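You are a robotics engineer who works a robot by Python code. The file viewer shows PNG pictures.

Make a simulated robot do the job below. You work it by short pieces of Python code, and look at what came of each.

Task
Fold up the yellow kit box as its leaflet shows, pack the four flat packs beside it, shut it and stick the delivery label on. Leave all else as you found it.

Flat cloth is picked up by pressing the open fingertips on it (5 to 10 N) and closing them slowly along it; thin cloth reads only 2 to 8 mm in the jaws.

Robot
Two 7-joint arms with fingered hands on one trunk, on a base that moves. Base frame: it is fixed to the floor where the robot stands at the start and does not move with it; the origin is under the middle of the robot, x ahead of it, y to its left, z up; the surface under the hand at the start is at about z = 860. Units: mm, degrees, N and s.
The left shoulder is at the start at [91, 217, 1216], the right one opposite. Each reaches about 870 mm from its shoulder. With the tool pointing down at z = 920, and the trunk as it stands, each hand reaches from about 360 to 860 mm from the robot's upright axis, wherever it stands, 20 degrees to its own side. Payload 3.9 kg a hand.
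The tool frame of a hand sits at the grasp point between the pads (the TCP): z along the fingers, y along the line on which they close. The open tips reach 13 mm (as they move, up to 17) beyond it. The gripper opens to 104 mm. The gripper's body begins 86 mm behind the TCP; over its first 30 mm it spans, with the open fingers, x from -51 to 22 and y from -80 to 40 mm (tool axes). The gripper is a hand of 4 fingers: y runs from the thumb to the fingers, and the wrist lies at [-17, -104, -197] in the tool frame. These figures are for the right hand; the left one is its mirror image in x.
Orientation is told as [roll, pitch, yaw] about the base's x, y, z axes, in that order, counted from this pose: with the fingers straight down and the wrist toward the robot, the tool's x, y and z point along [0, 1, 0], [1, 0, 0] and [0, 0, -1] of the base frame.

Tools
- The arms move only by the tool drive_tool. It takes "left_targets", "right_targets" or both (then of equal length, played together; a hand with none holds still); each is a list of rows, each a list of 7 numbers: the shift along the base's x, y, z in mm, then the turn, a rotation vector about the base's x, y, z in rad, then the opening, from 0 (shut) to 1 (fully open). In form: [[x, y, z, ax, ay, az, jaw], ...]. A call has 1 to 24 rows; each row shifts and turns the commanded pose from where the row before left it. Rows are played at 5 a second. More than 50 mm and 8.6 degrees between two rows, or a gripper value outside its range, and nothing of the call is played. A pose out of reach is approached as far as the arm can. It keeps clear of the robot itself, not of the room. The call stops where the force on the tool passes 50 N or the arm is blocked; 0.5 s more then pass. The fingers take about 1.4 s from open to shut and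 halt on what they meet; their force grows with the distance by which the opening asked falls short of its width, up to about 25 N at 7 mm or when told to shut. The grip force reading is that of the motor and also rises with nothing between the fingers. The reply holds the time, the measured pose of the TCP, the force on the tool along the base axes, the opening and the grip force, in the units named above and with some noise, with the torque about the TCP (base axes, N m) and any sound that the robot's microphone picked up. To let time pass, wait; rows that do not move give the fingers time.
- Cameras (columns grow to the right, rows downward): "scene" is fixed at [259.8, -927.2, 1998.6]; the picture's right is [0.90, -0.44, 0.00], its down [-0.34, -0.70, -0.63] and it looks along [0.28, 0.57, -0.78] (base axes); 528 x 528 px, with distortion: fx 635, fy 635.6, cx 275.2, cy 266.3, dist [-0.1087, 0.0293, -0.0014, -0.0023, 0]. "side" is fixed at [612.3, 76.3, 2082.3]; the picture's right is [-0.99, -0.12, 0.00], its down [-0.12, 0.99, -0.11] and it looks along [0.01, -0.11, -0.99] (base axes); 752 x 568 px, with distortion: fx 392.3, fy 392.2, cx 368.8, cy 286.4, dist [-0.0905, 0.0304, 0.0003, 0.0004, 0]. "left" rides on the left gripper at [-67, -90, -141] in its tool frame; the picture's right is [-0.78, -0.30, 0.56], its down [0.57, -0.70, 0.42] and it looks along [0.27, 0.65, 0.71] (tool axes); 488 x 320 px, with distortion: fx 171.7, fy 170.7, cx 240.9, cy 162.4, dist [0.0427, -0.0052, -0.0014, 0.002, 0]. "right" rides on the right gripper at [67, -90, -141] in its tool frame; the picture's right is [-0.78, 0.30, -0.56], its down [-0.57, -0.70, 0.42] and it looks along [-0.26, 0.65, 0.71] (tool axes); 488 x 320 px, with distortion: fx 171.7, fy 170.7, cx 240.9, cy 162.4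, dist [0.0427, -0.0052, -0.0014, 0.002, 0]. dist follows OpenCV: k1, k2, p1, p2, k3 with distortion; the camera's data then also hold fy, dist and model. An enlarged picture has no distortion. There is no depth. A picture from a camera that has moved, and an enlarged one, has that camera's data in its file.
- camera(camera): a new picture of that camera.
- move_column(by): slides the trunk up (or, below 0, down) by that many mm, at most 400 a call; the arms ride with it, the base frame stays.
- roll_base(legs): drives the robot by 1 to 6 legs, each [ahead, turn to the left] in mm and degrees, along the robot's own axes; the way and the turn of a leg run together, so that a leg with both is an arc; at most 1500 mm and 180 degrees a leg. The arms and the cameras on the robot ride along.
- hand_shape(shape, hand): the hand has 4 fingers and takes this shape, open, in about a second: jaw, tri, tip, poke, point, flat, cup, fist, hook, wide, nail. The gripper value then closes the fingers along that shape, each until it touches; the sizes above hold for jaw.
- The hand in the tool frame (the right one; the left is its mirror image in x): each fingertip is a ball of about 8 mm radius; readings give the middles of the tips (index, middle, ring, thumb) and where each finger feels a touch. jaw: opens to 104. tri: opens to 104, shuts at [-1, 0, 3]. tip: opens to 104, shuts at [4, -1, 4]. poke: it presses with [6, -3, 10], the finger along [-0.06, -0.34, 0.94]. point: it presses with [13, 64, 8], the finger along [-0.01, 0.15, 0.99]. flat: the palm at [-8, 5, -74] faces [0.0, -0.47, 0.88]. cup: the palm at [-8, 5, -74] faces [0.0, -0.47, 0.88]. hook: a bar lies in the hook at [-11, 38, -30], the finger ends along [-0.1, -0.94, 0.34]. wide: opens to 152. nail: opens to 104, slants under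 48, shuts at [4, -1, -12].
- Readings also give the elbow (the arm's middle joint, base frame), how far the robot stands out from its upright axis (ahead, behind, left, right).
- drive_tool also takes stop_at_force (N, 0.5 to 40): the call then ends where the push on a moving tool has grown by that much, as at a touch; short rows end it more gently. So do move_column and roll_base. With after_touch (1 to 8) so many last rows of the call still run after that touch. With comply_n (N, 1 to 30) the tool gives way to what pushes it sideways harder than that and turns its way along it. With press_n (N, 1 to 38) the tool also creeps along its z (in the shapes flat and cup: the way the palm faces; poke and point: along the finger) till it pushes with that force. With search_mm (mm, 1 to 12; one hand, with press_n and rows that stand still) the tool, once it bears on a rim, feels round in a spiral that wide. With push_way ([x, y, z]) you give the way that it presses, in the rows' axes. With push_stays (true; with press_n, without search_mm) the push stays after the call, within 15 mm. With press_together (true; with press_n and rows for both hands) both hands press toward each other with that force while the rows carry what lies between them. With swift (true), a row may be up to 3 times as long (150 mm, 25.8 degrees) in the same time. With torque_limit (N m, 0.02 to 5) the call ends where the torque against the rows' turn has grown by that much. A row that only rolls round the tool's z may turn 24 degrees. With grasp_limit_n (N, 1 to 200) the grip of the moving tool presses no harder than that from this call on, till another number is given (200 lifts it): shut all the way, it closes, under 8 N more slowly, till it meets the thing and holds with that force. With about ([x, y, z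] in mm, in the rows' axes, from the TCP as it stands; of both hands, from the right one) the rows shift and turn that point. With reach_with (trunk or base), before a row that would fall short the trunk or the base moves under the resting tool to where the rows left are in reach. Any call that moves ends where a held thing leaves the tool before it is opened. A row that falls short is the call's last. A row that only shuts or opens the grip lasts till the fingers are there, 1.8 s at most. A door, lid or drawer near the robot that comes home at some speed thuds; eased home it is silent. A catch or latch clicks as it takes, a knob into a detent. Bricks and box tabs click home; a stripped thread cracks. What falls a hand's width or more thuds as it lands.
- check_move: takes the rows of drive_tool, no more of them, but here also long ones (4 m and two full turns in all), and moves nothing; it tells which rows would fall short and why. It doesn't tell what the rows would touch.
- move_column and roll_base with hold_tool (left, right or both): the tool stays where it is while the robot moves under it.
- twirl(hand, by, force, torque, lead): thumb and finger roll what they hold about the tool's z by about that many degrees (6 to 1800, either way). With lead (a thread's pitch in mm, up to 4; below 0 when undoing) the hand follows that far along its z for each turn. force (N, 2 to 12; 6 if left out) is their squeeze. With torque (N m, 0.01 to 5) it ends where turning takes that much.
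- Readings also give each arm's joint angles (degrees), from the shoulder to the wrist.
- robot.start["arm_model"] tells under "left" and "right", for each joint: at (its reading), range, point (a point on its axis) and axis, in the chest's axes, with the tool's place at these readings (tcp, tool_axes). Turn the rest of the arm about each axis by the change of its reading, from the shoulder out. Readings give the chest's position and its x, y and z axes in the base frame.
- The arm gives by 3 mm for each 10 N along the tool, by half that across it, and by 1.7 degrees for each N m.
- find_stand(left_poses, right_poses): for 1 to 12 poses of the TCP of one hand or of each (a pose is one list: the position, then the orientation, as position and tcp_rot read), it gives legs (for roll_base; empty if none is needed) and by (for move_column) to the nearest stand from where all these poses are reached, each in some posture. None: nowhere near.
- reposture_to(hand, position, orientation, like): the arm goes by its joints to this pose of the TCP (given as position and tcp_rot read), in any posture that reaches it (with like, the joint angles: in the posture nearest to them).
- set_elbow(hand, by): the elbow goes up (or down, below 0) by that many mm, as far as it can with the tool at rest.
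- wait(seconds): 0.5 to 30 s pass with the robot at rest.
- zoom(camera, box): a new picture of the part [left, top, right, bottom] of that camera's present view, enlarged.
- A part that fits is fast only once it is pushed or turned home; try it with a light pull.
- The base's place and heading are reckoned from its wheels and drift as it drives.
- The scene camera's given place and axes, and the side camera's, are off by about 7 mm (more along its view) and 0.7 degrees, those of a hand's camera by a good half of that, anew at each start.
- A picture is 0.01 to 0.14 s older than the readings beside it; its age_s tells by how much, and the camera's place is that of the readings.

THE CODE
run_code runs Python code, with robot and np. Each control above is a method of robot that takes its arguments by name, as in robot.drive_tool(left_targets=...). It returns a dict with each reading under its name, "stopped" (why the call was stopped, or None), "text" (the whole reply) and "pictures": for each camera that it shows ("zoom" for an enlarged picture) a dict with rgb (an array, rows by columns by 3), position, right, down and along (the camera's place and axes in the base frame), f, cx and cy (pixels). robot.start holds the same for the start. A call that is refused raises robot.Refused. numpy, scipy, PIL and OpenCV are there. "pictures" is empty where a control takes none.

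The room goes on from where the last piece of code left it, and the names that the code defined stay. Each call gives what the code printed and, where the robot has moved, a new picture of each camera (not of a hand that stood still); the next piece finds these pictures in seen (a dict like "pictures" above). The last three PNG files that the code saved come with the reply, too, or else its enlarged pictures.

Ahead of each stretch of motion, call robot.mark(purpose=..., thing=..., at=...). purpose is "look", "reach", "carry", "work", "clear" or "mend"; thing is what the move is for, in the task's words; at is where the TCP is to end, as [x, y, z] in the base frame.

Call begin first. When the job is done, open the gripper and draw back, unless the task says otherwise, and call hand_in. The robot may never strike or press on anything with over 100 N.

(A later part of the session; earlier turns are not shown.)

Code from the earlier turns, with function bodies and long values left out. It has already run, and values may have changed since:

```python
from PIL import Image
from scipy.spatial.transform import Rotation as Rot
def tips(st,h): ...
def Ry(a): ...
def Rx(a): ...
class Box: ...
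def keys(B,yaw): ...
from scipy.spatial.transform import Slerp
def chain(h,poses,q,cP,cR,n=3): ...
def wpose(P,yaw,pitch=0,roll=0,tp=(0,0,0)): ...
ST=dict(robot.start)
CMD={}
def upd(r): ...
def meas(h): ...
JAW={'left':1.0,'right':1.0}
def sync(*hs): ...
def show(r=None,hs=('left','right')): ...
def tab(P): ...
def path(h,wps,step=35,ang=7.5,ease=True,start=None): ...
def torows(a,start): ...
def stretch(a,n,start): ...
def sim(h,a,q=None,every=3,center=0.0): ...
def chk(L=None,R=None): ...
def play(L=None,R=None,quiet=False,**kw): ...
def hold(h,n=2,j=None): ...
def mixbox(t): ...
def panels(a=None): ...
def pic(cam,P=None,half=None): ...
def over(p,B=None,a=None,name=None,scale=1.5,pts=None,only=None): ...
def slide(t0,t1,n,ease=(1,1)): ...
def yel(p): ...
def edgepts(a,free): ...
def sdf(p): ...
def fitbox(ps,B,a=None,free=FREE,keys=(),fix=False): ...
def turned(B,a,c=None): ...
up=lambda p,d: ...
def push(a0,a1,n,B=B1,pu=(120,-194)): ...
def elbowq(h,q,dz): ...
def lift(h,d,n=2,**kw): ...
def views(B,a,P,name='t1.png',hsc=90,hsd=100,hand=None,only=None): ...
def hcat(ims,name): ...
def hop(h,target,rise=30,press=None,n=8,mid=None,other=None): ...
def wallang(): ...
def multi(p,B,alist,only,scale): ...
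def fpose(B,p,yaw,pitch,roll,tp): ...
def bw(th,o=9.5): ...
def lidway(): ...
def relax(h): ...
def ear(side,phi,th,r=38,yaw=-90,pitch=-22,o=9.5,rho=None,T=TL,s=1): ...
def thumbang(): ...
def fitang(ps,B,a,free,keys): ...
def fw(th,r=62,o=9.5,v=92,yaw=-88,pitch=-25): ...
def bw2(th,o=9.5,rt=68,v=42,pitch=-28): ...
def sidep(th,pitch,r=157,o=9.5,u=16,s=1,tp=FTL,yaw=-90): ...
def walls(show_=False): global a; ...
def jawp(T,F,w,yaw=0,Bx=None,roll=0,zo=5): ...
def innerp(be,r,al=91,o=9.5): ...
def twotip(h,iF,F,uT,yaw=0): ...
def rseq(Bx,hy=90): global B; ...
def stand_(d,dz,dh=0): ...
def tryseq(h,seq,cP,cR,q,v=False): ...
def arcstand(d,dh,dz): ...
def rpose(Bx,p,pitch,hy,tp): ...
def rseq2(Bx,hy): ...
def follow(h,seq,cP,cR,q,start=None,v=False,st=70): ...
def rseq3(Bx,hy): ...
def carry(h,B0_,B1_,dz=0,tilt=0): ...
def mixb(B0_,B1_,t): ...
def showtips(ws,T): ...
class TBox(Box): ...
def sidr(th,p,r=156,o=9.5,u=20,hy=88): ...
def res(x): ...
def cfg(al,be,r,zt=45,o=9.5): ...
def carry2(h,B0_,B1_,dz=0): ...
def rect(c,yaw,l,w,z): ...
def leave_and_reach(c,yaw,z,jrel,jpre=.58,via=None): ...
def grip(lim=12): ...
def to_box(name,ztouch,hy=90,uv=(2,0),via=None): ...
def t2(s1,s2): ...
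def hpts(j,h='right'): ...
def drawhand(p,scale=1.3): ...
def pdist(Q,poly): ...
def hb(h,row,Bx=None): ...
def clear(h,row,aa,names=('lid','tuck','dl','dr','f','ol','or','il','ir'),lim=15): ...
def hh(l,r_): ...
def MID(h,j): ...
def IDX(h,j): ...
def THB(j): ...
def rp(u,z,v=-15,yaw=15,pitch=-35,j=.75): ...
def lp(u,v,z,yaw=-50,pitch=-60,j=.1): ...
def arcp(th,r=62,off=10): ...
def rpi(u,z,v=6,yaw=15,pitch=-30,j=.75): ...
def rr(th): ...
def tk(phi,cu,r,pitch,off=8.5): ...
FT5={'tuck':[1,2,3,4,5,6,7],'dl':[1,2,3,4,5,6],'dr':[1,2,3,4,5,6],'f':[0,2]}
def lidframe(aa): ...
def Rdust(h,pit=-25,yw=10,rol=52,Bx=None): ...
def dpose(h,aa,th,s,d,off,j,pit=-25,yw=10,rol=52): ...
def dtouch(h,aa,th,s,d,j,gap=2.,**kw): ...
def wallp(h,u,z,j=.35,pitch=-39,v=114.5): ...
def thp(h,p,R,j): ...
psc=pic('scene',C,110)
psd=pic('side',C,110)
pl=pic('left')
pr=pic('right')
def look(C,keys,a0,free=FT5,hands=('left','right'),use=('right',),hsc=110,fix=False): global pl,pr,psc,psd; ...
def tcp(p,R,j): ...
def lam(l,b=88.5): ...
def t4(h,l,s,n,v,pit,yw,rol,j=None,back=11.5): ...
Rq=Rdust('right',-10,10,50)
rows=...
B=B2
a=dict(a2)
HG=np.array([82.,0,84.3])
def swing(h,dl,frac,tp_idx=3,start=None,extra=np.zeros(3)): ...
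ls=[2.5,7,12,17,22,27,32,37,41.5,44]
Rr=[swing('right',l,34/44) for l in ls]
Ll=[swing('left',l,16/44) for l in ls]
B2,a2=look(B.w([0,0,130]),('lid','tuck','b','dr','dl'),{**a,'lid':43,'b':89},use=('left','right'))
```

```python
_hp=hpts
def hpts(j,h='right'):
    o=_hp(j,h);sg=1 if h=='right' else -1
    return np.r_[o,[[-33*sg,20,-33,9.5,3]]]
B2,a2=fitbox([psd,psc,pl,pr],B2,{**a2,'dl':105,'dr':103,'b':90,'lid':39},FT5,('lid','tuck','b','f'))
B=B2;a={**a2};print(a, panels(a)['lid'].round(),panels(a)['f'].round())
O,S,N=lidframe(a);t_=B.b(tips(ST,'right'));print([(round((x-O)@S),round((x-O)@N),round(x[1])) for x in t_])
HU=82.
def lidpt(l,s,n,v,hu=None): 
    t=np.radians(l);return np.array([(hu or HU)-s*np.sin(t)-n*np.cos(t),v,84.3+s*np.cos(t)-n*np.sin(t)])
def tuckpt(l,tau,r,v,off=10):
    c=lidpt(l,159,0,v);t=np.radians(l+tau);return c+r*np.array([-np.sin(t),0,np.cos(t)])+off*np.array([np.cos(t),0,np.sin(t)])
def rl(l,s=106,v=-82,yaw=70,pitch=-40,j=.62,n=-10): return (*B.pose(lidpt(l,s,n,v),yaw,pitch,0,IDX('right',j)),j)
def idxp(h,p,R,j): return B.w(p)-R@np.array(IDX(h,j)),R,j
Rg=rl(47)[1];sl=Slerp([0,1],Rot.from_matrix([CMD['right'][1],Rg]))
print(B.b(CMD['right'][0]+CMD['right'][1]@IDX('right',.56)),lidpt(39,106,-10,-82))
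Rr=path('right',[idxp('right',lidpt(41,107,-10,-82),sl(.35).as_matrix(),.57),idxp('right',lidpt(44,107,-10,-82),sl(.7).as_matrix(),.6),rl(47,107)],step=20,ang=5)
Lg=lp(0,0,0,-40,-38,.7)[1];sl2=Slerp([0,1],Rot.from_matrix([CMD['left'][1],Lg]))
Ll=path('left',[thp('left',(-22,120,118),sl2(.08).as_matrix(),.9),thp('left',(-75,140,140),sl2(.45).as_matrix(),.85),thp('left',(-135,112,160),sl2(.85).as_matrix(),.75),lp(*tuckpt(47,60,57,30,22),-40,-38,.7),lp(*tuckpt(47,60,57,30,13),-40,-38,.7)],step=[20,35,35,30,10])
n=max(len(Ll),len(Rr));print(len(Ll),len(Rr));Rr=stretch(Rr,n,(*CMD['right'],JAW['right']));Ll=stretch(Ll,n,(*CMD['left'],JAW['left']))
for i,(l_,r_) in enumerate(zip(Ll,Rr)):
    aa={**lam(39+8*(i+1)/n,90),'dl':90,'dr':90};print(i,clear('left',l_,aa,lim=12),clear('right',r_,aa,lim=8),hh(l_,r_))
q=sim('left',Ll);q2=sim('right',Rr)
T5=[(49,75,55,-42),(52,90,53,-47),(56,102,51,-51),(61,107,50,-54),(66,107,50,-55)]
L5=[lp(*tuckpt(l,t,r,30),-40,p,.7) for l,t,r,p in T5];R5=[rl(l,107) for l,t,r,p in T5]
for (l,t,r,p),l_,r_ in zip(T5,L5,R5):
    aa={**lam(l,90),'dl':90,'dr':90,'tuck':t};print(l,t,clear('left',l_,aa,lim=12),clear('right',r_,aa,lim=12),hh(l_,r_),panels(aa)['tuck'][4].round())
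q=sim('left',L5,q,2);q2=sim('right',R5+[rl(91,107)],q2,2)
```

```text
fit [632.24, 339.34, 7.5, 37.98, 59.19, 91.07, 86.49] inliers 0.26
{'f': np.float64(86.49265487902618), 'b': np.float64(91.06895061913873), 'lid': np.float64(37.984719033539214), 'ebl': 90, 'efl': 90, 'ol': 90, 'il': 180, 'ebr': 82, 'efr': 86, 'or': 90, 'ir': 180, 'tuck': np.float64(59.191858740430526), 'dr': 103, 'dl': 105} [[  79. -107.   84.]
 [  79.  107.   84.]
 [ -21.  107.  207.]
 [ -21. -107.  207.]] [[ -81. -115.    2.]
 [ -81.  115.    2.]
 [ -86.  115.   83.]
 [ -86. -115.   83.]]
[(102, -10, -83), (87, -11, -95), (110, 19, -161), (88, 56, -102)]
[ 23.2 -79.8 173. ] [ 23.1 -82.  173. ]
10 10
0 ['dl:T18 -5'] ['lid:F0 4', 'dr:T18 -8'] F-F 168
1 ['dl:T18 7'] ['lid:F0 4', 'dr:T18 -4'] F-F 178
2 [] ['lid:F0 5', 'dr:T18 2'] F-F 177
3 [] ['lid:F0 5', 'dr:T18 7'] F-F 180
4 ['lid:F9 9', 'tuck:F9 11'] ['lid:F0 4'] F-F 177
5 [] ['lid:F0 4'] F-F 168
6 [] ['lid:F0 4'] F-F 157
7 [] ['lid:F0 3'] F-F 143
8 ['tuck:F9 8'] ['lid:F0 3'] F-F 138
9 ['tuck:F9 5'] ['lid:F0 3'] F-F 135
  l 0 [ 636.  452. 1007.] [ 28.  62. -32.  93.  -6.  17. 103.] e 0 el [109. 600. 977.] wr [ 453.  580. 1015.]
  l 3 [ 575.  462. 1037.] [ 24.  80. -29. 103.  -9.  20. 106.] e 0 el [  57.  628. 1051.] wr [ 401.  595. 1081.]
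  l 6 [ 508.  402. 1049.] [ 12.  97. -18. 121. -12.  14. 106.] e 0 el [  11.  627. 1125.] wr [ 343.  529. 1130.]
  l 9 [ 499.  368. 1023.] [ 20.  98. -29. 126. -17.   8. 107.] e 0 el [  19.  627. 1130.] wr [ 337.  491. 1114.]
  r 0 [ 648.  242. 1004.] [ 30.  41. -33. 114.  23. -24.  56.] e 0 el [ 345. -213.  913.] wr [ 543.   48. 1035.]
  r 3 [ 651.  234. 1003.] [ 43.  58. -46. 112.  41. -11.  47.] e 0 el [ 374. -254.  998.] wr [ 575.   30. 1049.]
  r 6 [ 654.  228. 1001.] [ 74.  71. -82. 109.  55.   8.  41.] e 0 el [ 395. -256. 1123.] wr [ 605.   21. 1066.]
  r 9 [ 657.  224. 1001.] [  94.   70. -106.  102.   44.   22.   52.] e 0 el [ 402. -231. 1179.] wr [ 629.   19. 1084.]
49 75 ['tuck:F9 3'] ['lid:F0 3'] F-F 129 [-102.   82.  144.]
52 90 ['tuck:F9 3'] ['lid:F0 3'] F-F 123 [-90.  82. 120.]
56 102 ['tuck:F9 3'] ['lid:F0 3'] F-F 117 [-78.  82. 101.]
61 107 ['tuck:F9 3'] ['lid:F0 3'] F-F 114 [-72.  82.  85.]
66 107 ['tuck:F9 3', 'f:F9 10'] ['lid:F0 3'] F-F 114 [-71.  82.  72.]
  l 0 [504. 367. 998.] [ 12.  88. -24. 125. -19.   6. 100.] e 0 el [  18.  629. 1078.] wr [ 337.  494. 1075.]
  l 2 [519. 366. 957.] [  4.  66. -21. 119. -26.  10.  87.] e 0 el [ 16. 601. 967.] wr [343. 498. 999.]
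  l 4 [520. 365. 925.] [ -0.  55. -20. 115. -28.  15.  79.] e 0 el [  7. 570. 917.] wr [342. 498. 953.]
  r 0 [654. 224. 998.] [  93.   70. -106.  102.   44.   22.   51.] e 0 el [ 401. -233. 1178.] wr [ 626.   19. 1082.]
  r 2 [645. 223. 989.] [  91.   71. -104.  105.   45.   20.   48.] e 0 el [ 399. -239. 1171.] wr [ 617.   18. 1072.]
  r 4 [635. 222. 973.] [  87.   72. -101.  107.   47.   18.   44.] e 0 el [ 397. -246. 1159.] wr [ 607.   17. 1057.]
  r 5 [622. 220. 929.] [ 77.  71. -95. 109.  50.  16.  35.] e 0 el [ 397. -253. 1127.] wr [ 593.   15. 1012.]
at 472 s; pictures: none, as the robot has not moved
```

```python
HU=81.
def rl(l,s=107,v=-82,yaw=52,pitch=-28,j=.64,n=-10): return (*B.pose(lidpt(l,s,n,v),yaw,pitch,0,IDX('right',j)),j)
Rg=rl(47)[1];sl=Slerp([0,1],Rot.from_matrix([CMD['right'][1],Rg]))
Rr=path('right',[idxp('right',lidpt(41.5,107,-10,-81),sl(.35).as_matrix(),.57),idxp('right',lidpt(44,107,-10,-82),sl(.7).as_matrix(),.61),rl(47)],step=20,ang=5)
Ll=path('left',[thp('left',(-22,122,121),sl2(.08).as_matrix(),.9),thp('left',(-75,144,147),sl2(.45).as_matrix(),.85),thp('left',(-137,114,166),sl2(.85).as_matrix(),.75),lp(*tuckpt(47,60,57,30,27),-40,-38,.7),lp(*tuckpt(47,60,57,30,18),-40,-38,.7)],step=[20,35,35,30,10])
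n=max(len(Ll),len(Rr));Rr=stretch(Rr,n,(*CMD['right'],JAW['right']));Ll=stretch(Ll,n,(*CMD['left'],JAW['left']))
for i,(l_,r_) in enumerate(zip(Ll,Rr)):
    aa={**lam(39+8*(i+1)/n,90.5),'dl':90,'dr':90};print(i,clear('left',l_,aa,lim=12),clear('right',r_,aa,lim=8))
q2=sim('right',Rr);print(clear('right',rl(91),{**lam(91,90),'tuck':90,'dl':90,'dr':90}))
if q2[5]<-10:
    robot.mark(purpose='reach',thing='tuck flap of the lid, lid held down',at=Ll[-1][0].round().tolist())
    play(Ll,Rr)
    B2,a2=look(B.w([0,0,130]),('lid','tuck','b','dr','dl'),{**a,'lid':46,'b':90.5,'dl':90,'dr':90},use=('left','right'))
```

```text
0 ['dl:T18 -6'] ['lid:F0 4', 'dr:T18 -7']
1 ['dl:T18 8'] ['lid:F0 4', 'dr:T18 -5']
2 [] ['lid:F0 4', 'dr:T18 1']
3 [] ['lid:F0 4', 'dr:T18 6']
4 [] ['lid:F0 4']
5 [] ['lid:F0 4']
6 [] ['lid:F0 3']
7 [] ['lid:F0 3']
8 [] ['lid:F0 2']
9 ['tuck:F9 10'] ['lid:F0 3']
  r 0 [ 646.  243. 1004.] [ 30.  41. -33. 114.  22. -26.  57.] e 0 el [ 345. -211.  911.] wr [ 540.   50. 1040.]
  r 3 [ 645.  234. 1005.] [ 40.  53. -40. 116.  34. -28.  51.] e 0 el [ 372. -242.  975.] wr [ 550.   44. 1073.]
  r 6 [ 644.  226. 1006.] [ 51.  62. -48. 117.  49. -30.  40.] e 0 el [ 388. -255. 1038.] wr [ 559.   45. 1106.]
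  r 9 [ 642.  221. 1008.] [ 60.  65. -53. 116.  60. -34.  29.] e 0 el [ 397. -252. 1075.] wr [ 563.   53. 1132.]
['lid:F9 3', 'dr:F9 5', 'or:F9 14', 'ir:F9 11']
  dev left [ 0.2 -0.2 -4.4] 0.2
  dev right [-0.7 -1.6 -4.9] 0.2
  * right_touch [[14.6, 37.7, 7.9], None, None, None]
  * left joints allow a turn about the tool's z of [330.0, -30.0]
  * right joints allow a turn about the tool's z of [140.0, -10.0]
t 475.1 chest [21.0, 105.7, 1088.0] base [23.5, 101.7, 13.8]
left [496.8, 367.3, 1023.7] [0.3, -38.0, -32.7] F [-0.2, -0.6, -0.5] T [0.02, 0.03, -0.02] gap 72.7 0.2 q [ 19.  99. -28. 127. -15.   7. 105.] el [  12.  630. 1132.]
right [641.7, 219.1, 1002.8] [-0.1, -27.9, 59.7] F [1.1, 2.0, 2.5] T [0.06, 0.0, -0.05] gap 68.8 0.1 q [ 60.  66. -53. 117.  60. -34.  29.] el [ 394. -253. 1074.]
fit [629.85, 333.14, 6.09, 17.88, 80.15, 108.73, 88.59, 78.38] inliers 0.21
left [[-106.2, 16.2, 188.6], [-93.2, 33.9, 188.9], [-139.9, 95.7, 203.5], [-154.6, 69.5, 135.1]]
right [[13.5, -77.4, 159.6], [30.7, -90.3, 159.4], [4.8, -157.4, 188.3], [-20.7, -142.6, 122.2]]
at 475 s; pictures: scene, right, left, side, t1.png, t2.png
```

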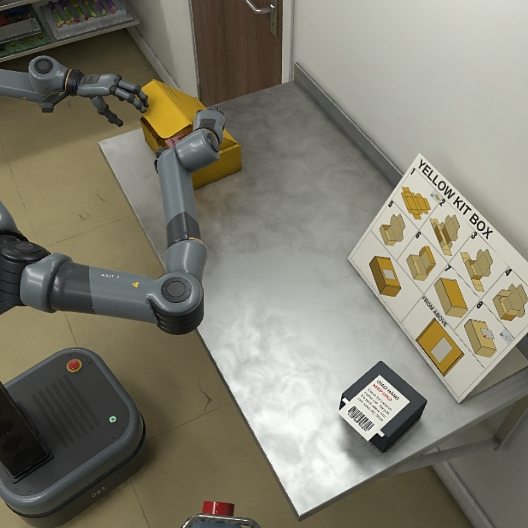

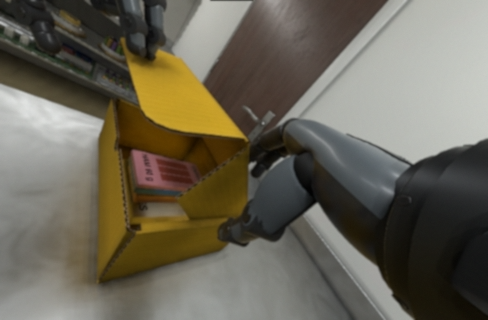

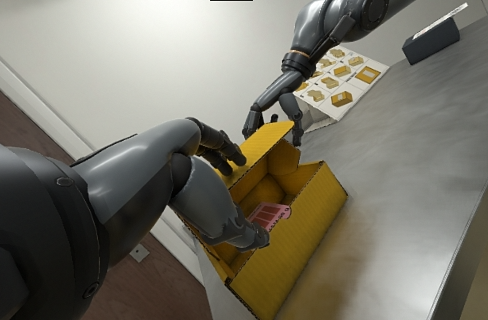

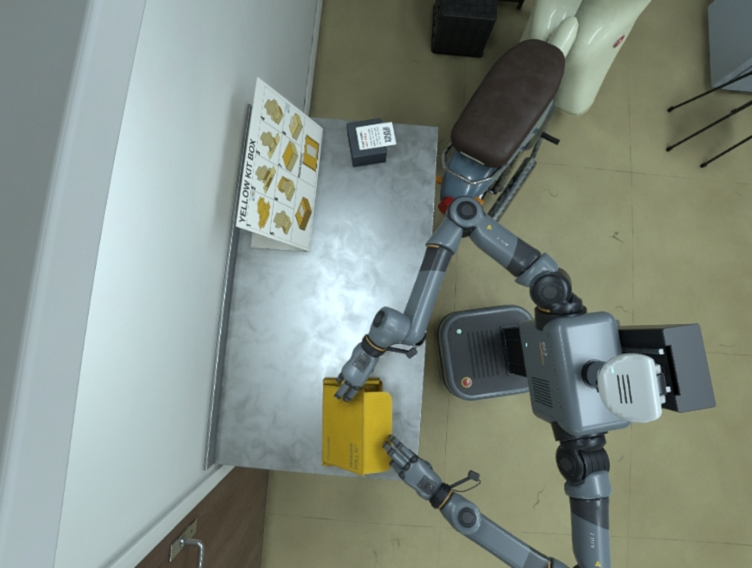

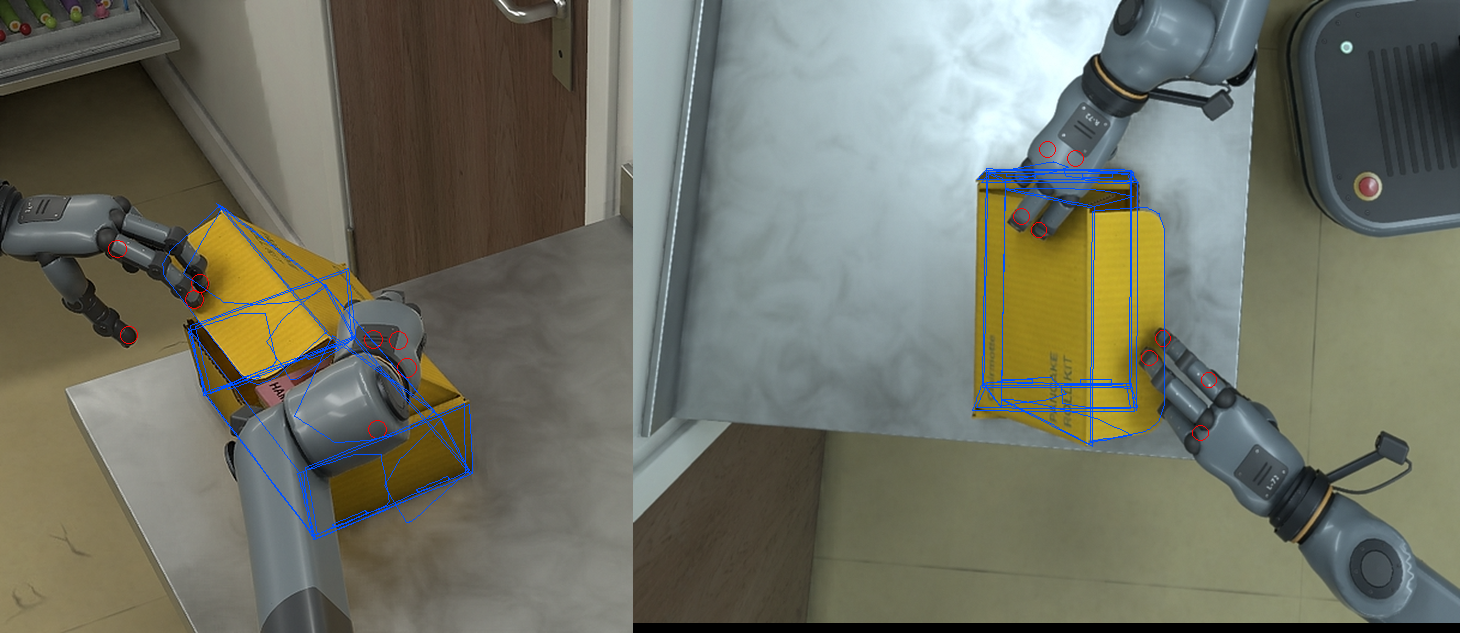

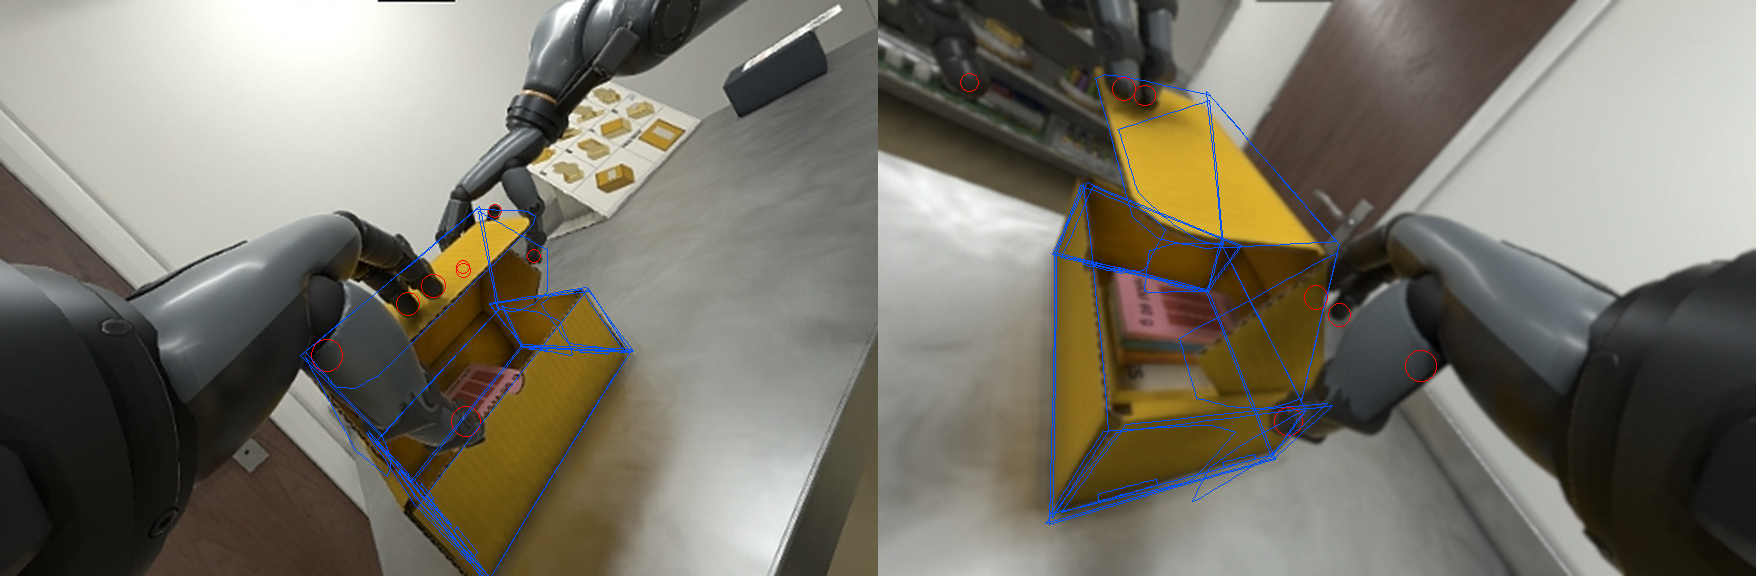

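```python
FT6={'tuck':[1,2,3,4,5,6,7],'f':[0,2,3],'lid':[1,3]}
B2,a2=fitbox([psd,psc,pl,pr],Box(B.c[0]-2,B.c[1]-1,B.yaw-1),{**a,'lid':46,'b':90,'dl':90,'dr':90,'tuck':60},FT6,('lid','tuck'))
hcat([over(psc,B2,a2,scale=1.2),over(psd,B2,a2,scale=1.1)],'t1.png')
hcat([over(pl,B2,a2,scale=1.8),over(pr,B2,a2,scale=1.8)],'t2.png')
z1=pic('left',B2.w([-20,100,100]),50);z2=pic('right',B2.w([-10,20,100]),75)
hcat([Image.fromarray(z1['rgb']).resize((900,590),Image.LANCZOS),Image.fromarray(z2['rgb']).resize((900,590),Image.LANCZOS)],'t3.png')
for h in('left','right'):print(h,B2.b(tips(ST,h)).round(1).tolist())
print(panels(a2)['tuck'].round())
```

```text
fit [629.48, 337.64, 6.2, 46.65, 58.61] inliers 0.24
left [[-106.3, 11.9, 188.6], [-93.2, 29.6, 188.9], [-139.9, 91.4, 203.5], [-154.6, 65.3, 135.1]]
right [[13.2, -82.0, 159.6], [30.4, -94.9, 159.4], [4.4, -161.9, 188.3], [-21.1, -147.1, 122.2]]
[[ -33. -103.  192.]
 [ -33.  103.  192.]
 [ -89.  103.  177.]
 [-103.   96.  173.]
 [-108.   82.  172.]
 [-108.  -82.  172.]
 [-103.  -96.  173.]
 [ -89. -103.  177.]]
at 475 s; pictures: t1.png, t2.png, t3.png
```

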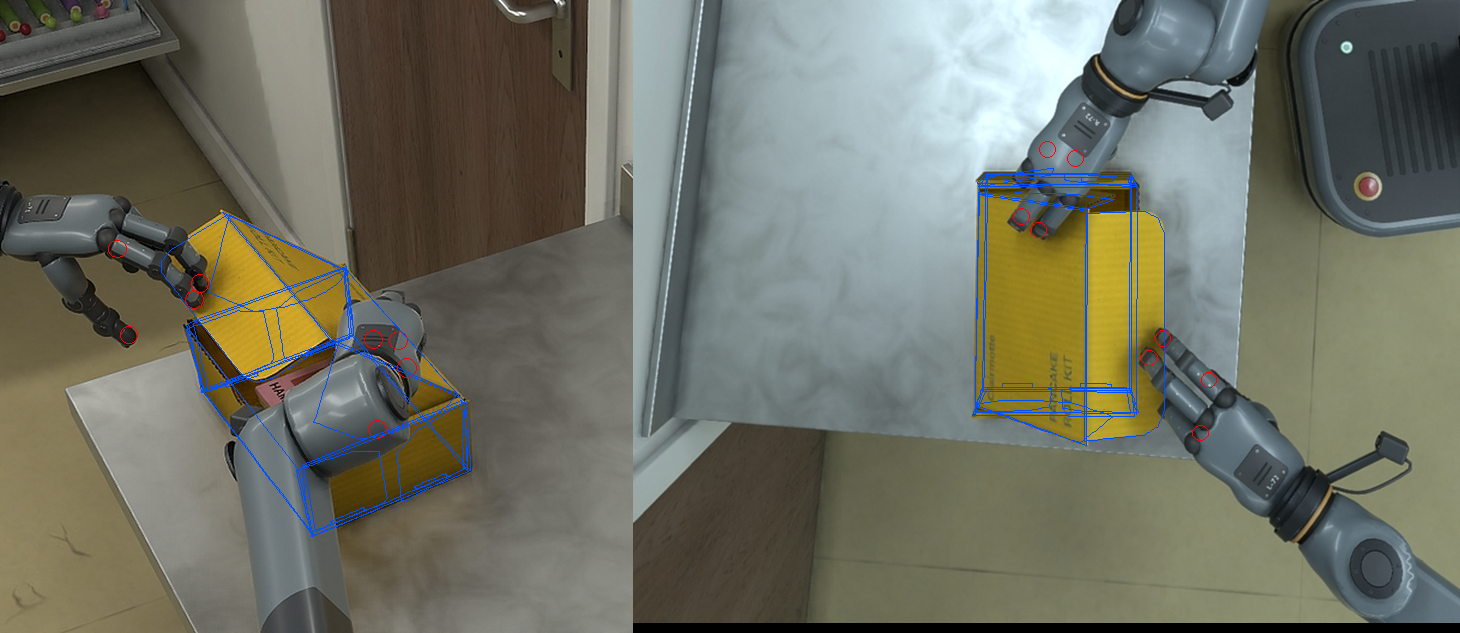

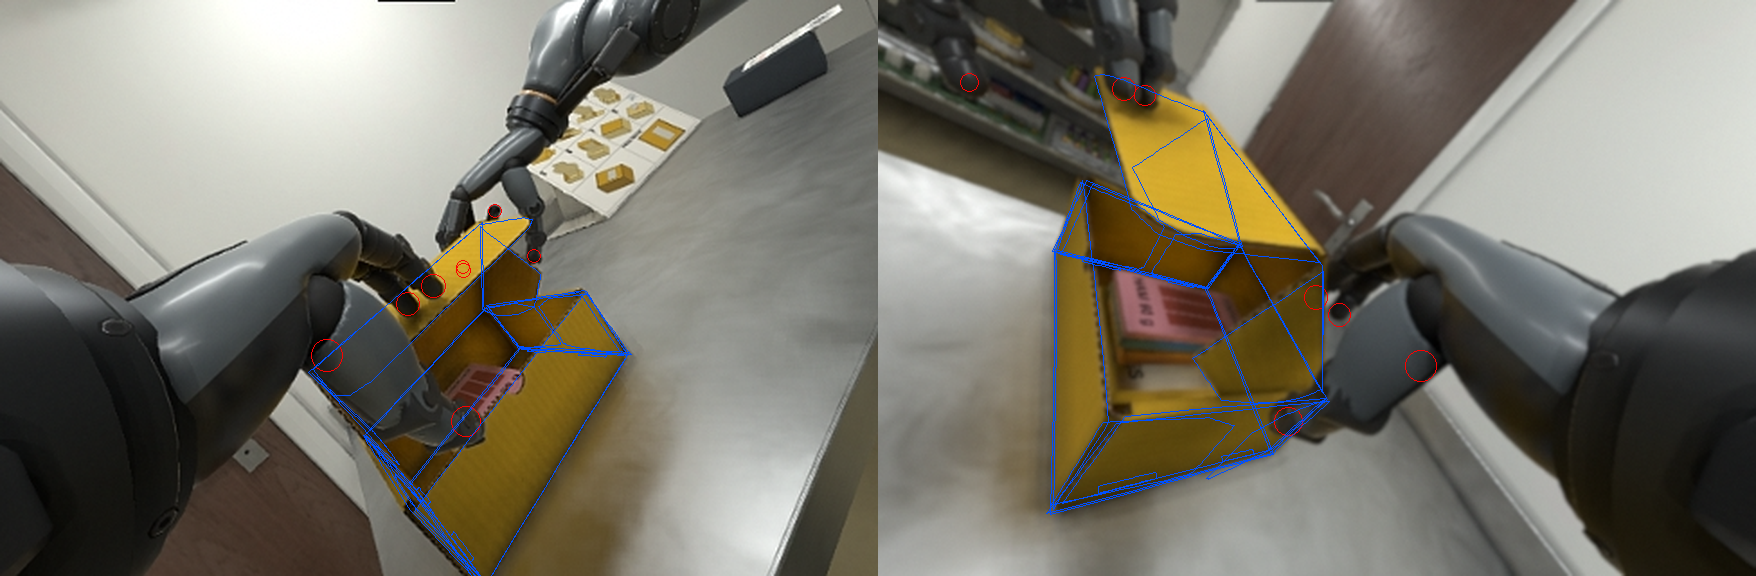

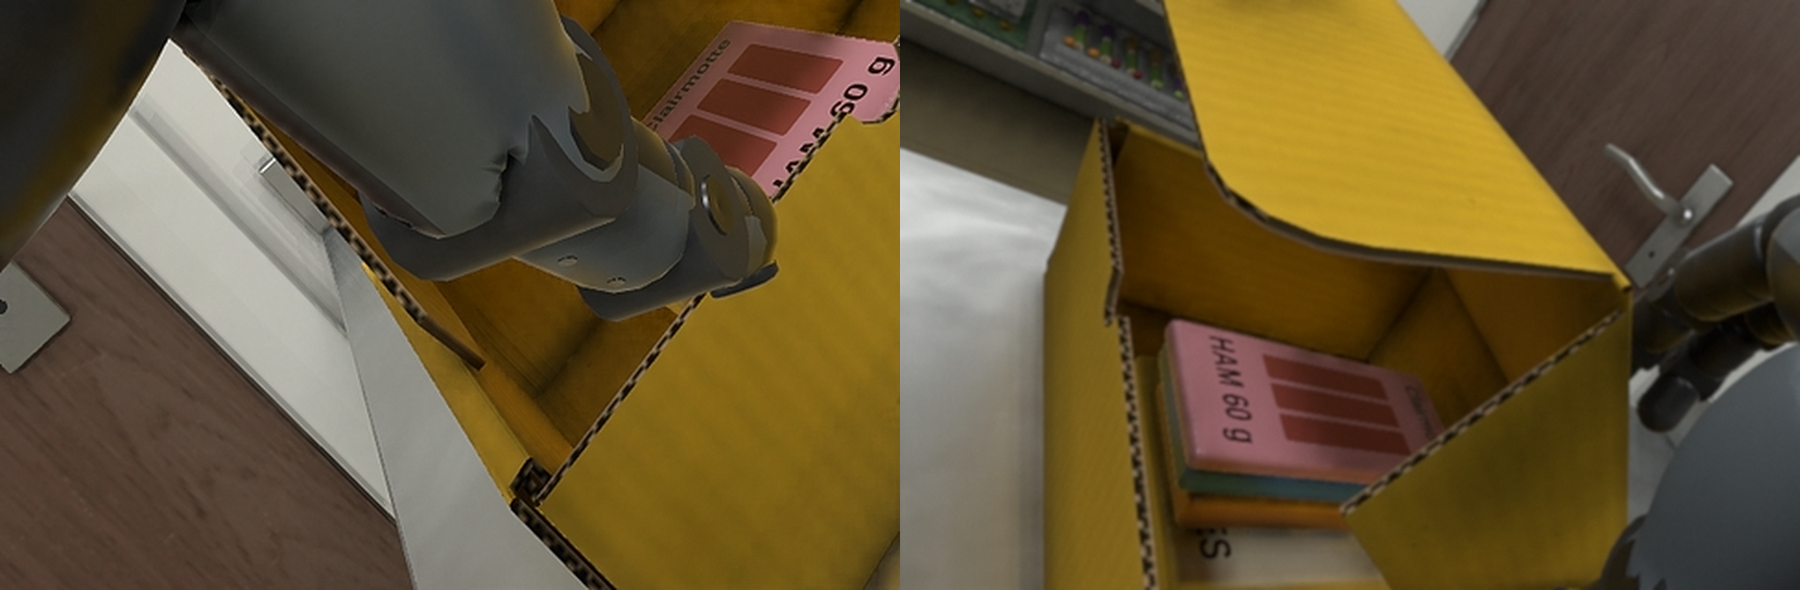

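```python
B=B2;a=dict(a2);HG=np.array([81.,0,84.3]);l0=46.7
R00=CMD['right']
T5=[(47,62,58,-39),(48.5,76,56,-43),(51,90,54,-47),(54,101,52,-51),(57.5,107,51,-54)]
L5=path('left',[lp(*(tuckpt(l,t,r,30,9.5)+[0,0,2]),-40,p,.7) for l,t,r,p in T5],step=12)
n=len(L5);ll=np.interp(np.linspace(0,1,n+1)[1:],[0,.2,.45,.7,.85,1],[l0,47,48.5,51,54,57.5])
R5=[swing('right',l-l0,0,0,R00) for l in ll]
print(n,[B.b(r_[0]+r_[1]@MID('left',.7)).round().tolist() for r_ in L5])
robot.mark(purpose='work',thing='tuck flap and lid of the box',at=L5[-1][0].round().tolist())
play(L5,R5)
B2,a2=look(B.w([0,0,110]),('lid','tuck'),{**a,'lid':57.5,'tuck':105},free=FT6,use=('left','right'))
print(panels(a2)['tuck'].round())
```

```text
8 [[-93.0, 30.0, 187.0], [-92.0, 30.0, 177.0], [-90.0, 30.0, 168.0], [-87.0, 30.0, 158.0], [-83.0, 30.0, 149.0], [-79.0, 30.0, 140.0], [-77.0, 30.0, 131.0], [-76.0, 30.0, 125.0]]
  dev left [ 0.1 -0.9 -3.8] 0.5
  dev right [ 0.  -2.2 -4. ] 0.2
  * left_touch [None, [16.1, 43.3, 12.9], None, None]
  * right_touch [[12.6, 37.0, 8.1], None, None, None]
  * left joints allow a turn about the tool's z of [290.0, -160.0]
  * right joints allow a turn about the tool's z of [140.0, -10.0]
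t 477.2 chest [20.6, 105.3, 1088.0] base [23.5, 101.7, 13.8]
left [520.4, 365.5, 946.8] [0.7, -54.3, -34.3] F [-2.2, -0.5, 2.4] T [-0.01, -0.15, -0.05] gap 72.6 0.1 q [  2.  61. -21. 117. -24.  14.  79.] el [ 16. 589. 938.]
right [628.7, 217.0, 989.8] [-0.2, -27.9, 59.5] F [1.2, -0.7, -0.2] T [0.0, 0.03, -0.06] gap 67.1 0.0 q [ 57.  66. -53. 119.  56. -34.  32.] el [ 389. -259. 1064.]
fit [629.16, 337.23, 6.31, 56.53, 104.6] inliers 0.27
left [[-89.7, 12.8, 121.2], [-76.1, 29.9, 120.2], [-122.2, 93.9, 114.4], [-122.9, 56.0, 50.0]]
right [[0.4, -82.3, 146.6], [17.5, -95.3, 146.4], [-8.9, -162.2, 175.3], [-34.7, -148.7, 108.4]]
[[ -49. -103.  172.]
 [ -49.  103.  172.]
 [ -68.  103.  117.]
 [ -73.   96.  104.]
 [ -74.   82.   98.]
 [ -74.  -82.   98.]
 [ -73.  -96.  104.]
 [ -68. -103.  117.]]
at 477 s; pictures: scene, right, left, side, t1.png, t2.png
```

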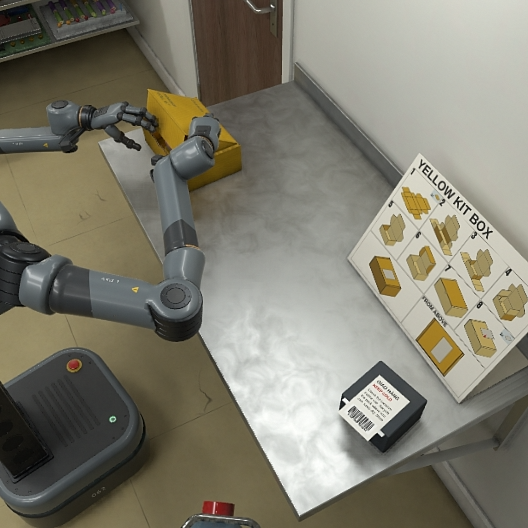

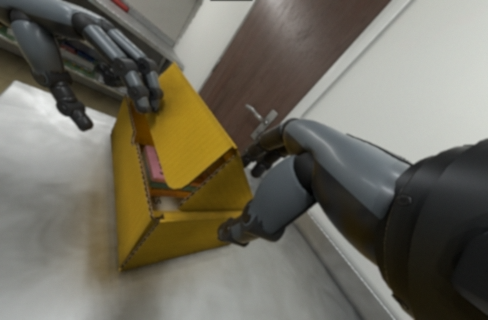

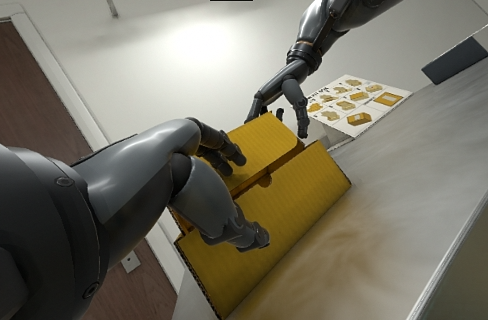

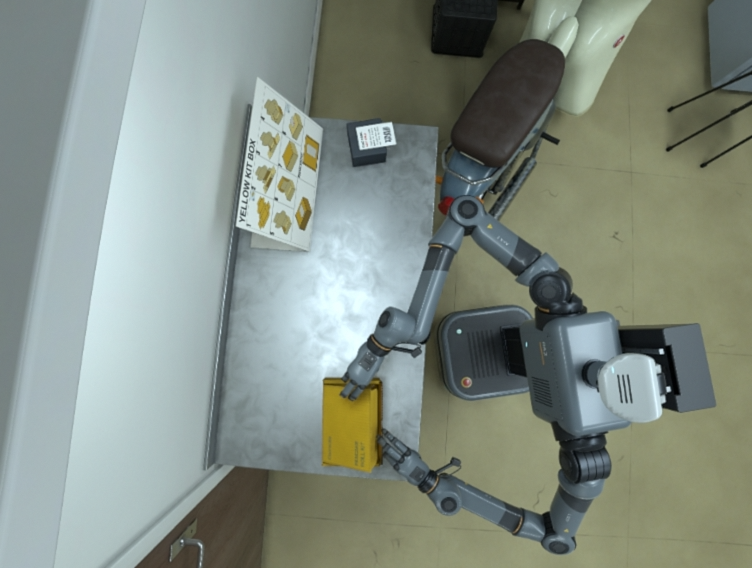

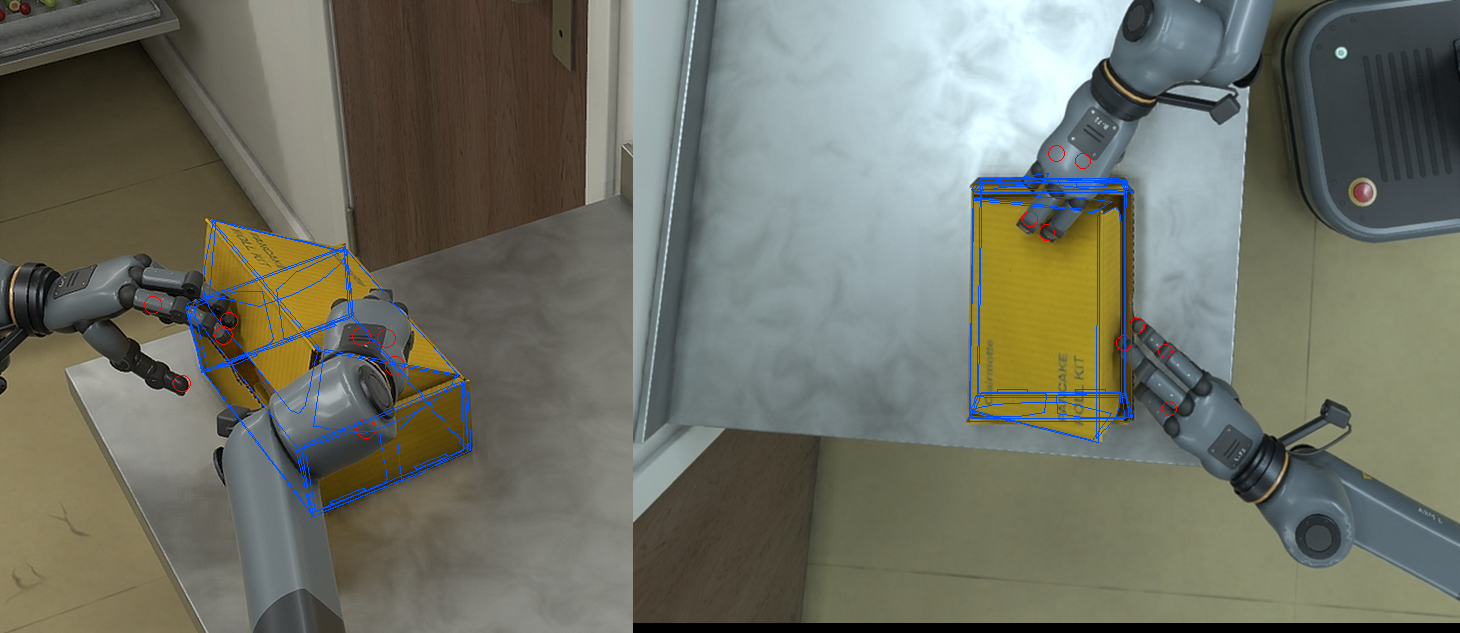

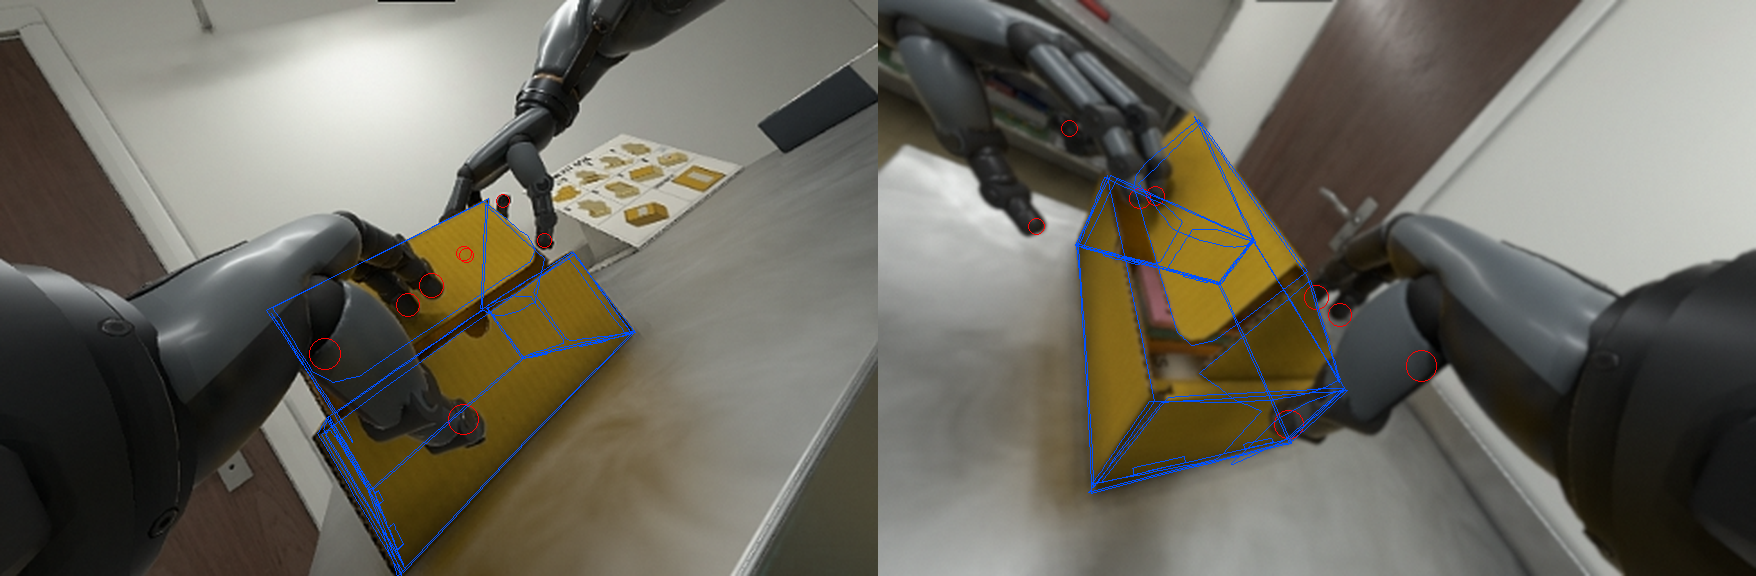

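```python
B=B2;a=dict(a2)
L00=CMD['left'];R00=CMD['right']
def sw(h,dl,start,extra=(0,0,0)): return swing(h,dl,0,1 if h=='left' else 0,start,np.array(extra,float))
L6=[sw('left',2.5,L00),sw('left',5.2,L00),sw('left',7.6,L00),sw('left',8,L00,(-5,0,2)),sw('left',8,L00,(-13,0,9)),sw('left',8,L00,(-19,0,24)),sw('left',8,L00,(-20,0,38))]
R6=[sw('right',d,R00) for d in(3.2,6.8,10,12.5,15,17,18)]
robot.mark(purpose='work',thing='lid of the box, tuck going inside the front wall',at=R6[-1][0].round().tolist())
play(L6,R6)
B2,a2=look(B.w([0,0,100]),('lid','tuck'),{**a,'lid':73,'tuck':92},free={'f':[0,2,3],'lid':[1,3],'b':[0,2]},use=('left','right'))
```

```text
dev left [ 0.8  1.  -5.5] 0.3
  dev right [ 0.  -1.  -3.2] 0.2
  * right_touch [[11.8, 38.4, 9.5], None, None, None]
  * left joints allow a turn about the tool's z of [290.0, -130.0]
  * right joints allow a turn about the tool's z of [140.0, -10.0]
t 479.8 chest [20.9, 105.2, 1088.2] base [23.5, 101.7, 13.8]
left [497.3, 364.8, 960.8] [0.5, -54.0, -34.2] F [0.2, -0.2, 0.8] T [0.01, 0.02, 0.0] gap 72.9 0.1 q [ -3.  63. -16. 122. -26.  13.  83.] el [ -8. 590. 951.]
right [612.2, 216.4, 962.5] [0.0, -28.2, 59.4] F [2.8, 1.3, 3.3] T [0.12, 0.0, -0.07] gap 67.0 0.0 q [ 51.  66. -53. 122.  48. -33.  36.] el [ 380. -268. 1044.]
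fit [630.18, 335.29, 6.29, 70.69, 92.0] inliers 0.18
left [[-113.4, 16.5, 135.1], [-99.6, 33.4, 135.1], [-145.9, 97.7, 128.6], [-147.0, 59.9, 64.1]]
right [[-16.8, -79.2, 119.5], [0.3, -92.2, 119.3], [-26.2, -159.2, 147.7], [-51.9, -145.3, 80.9]]
at 480 s; pictures: scene, right, left, side, t1.png, t2.png
```

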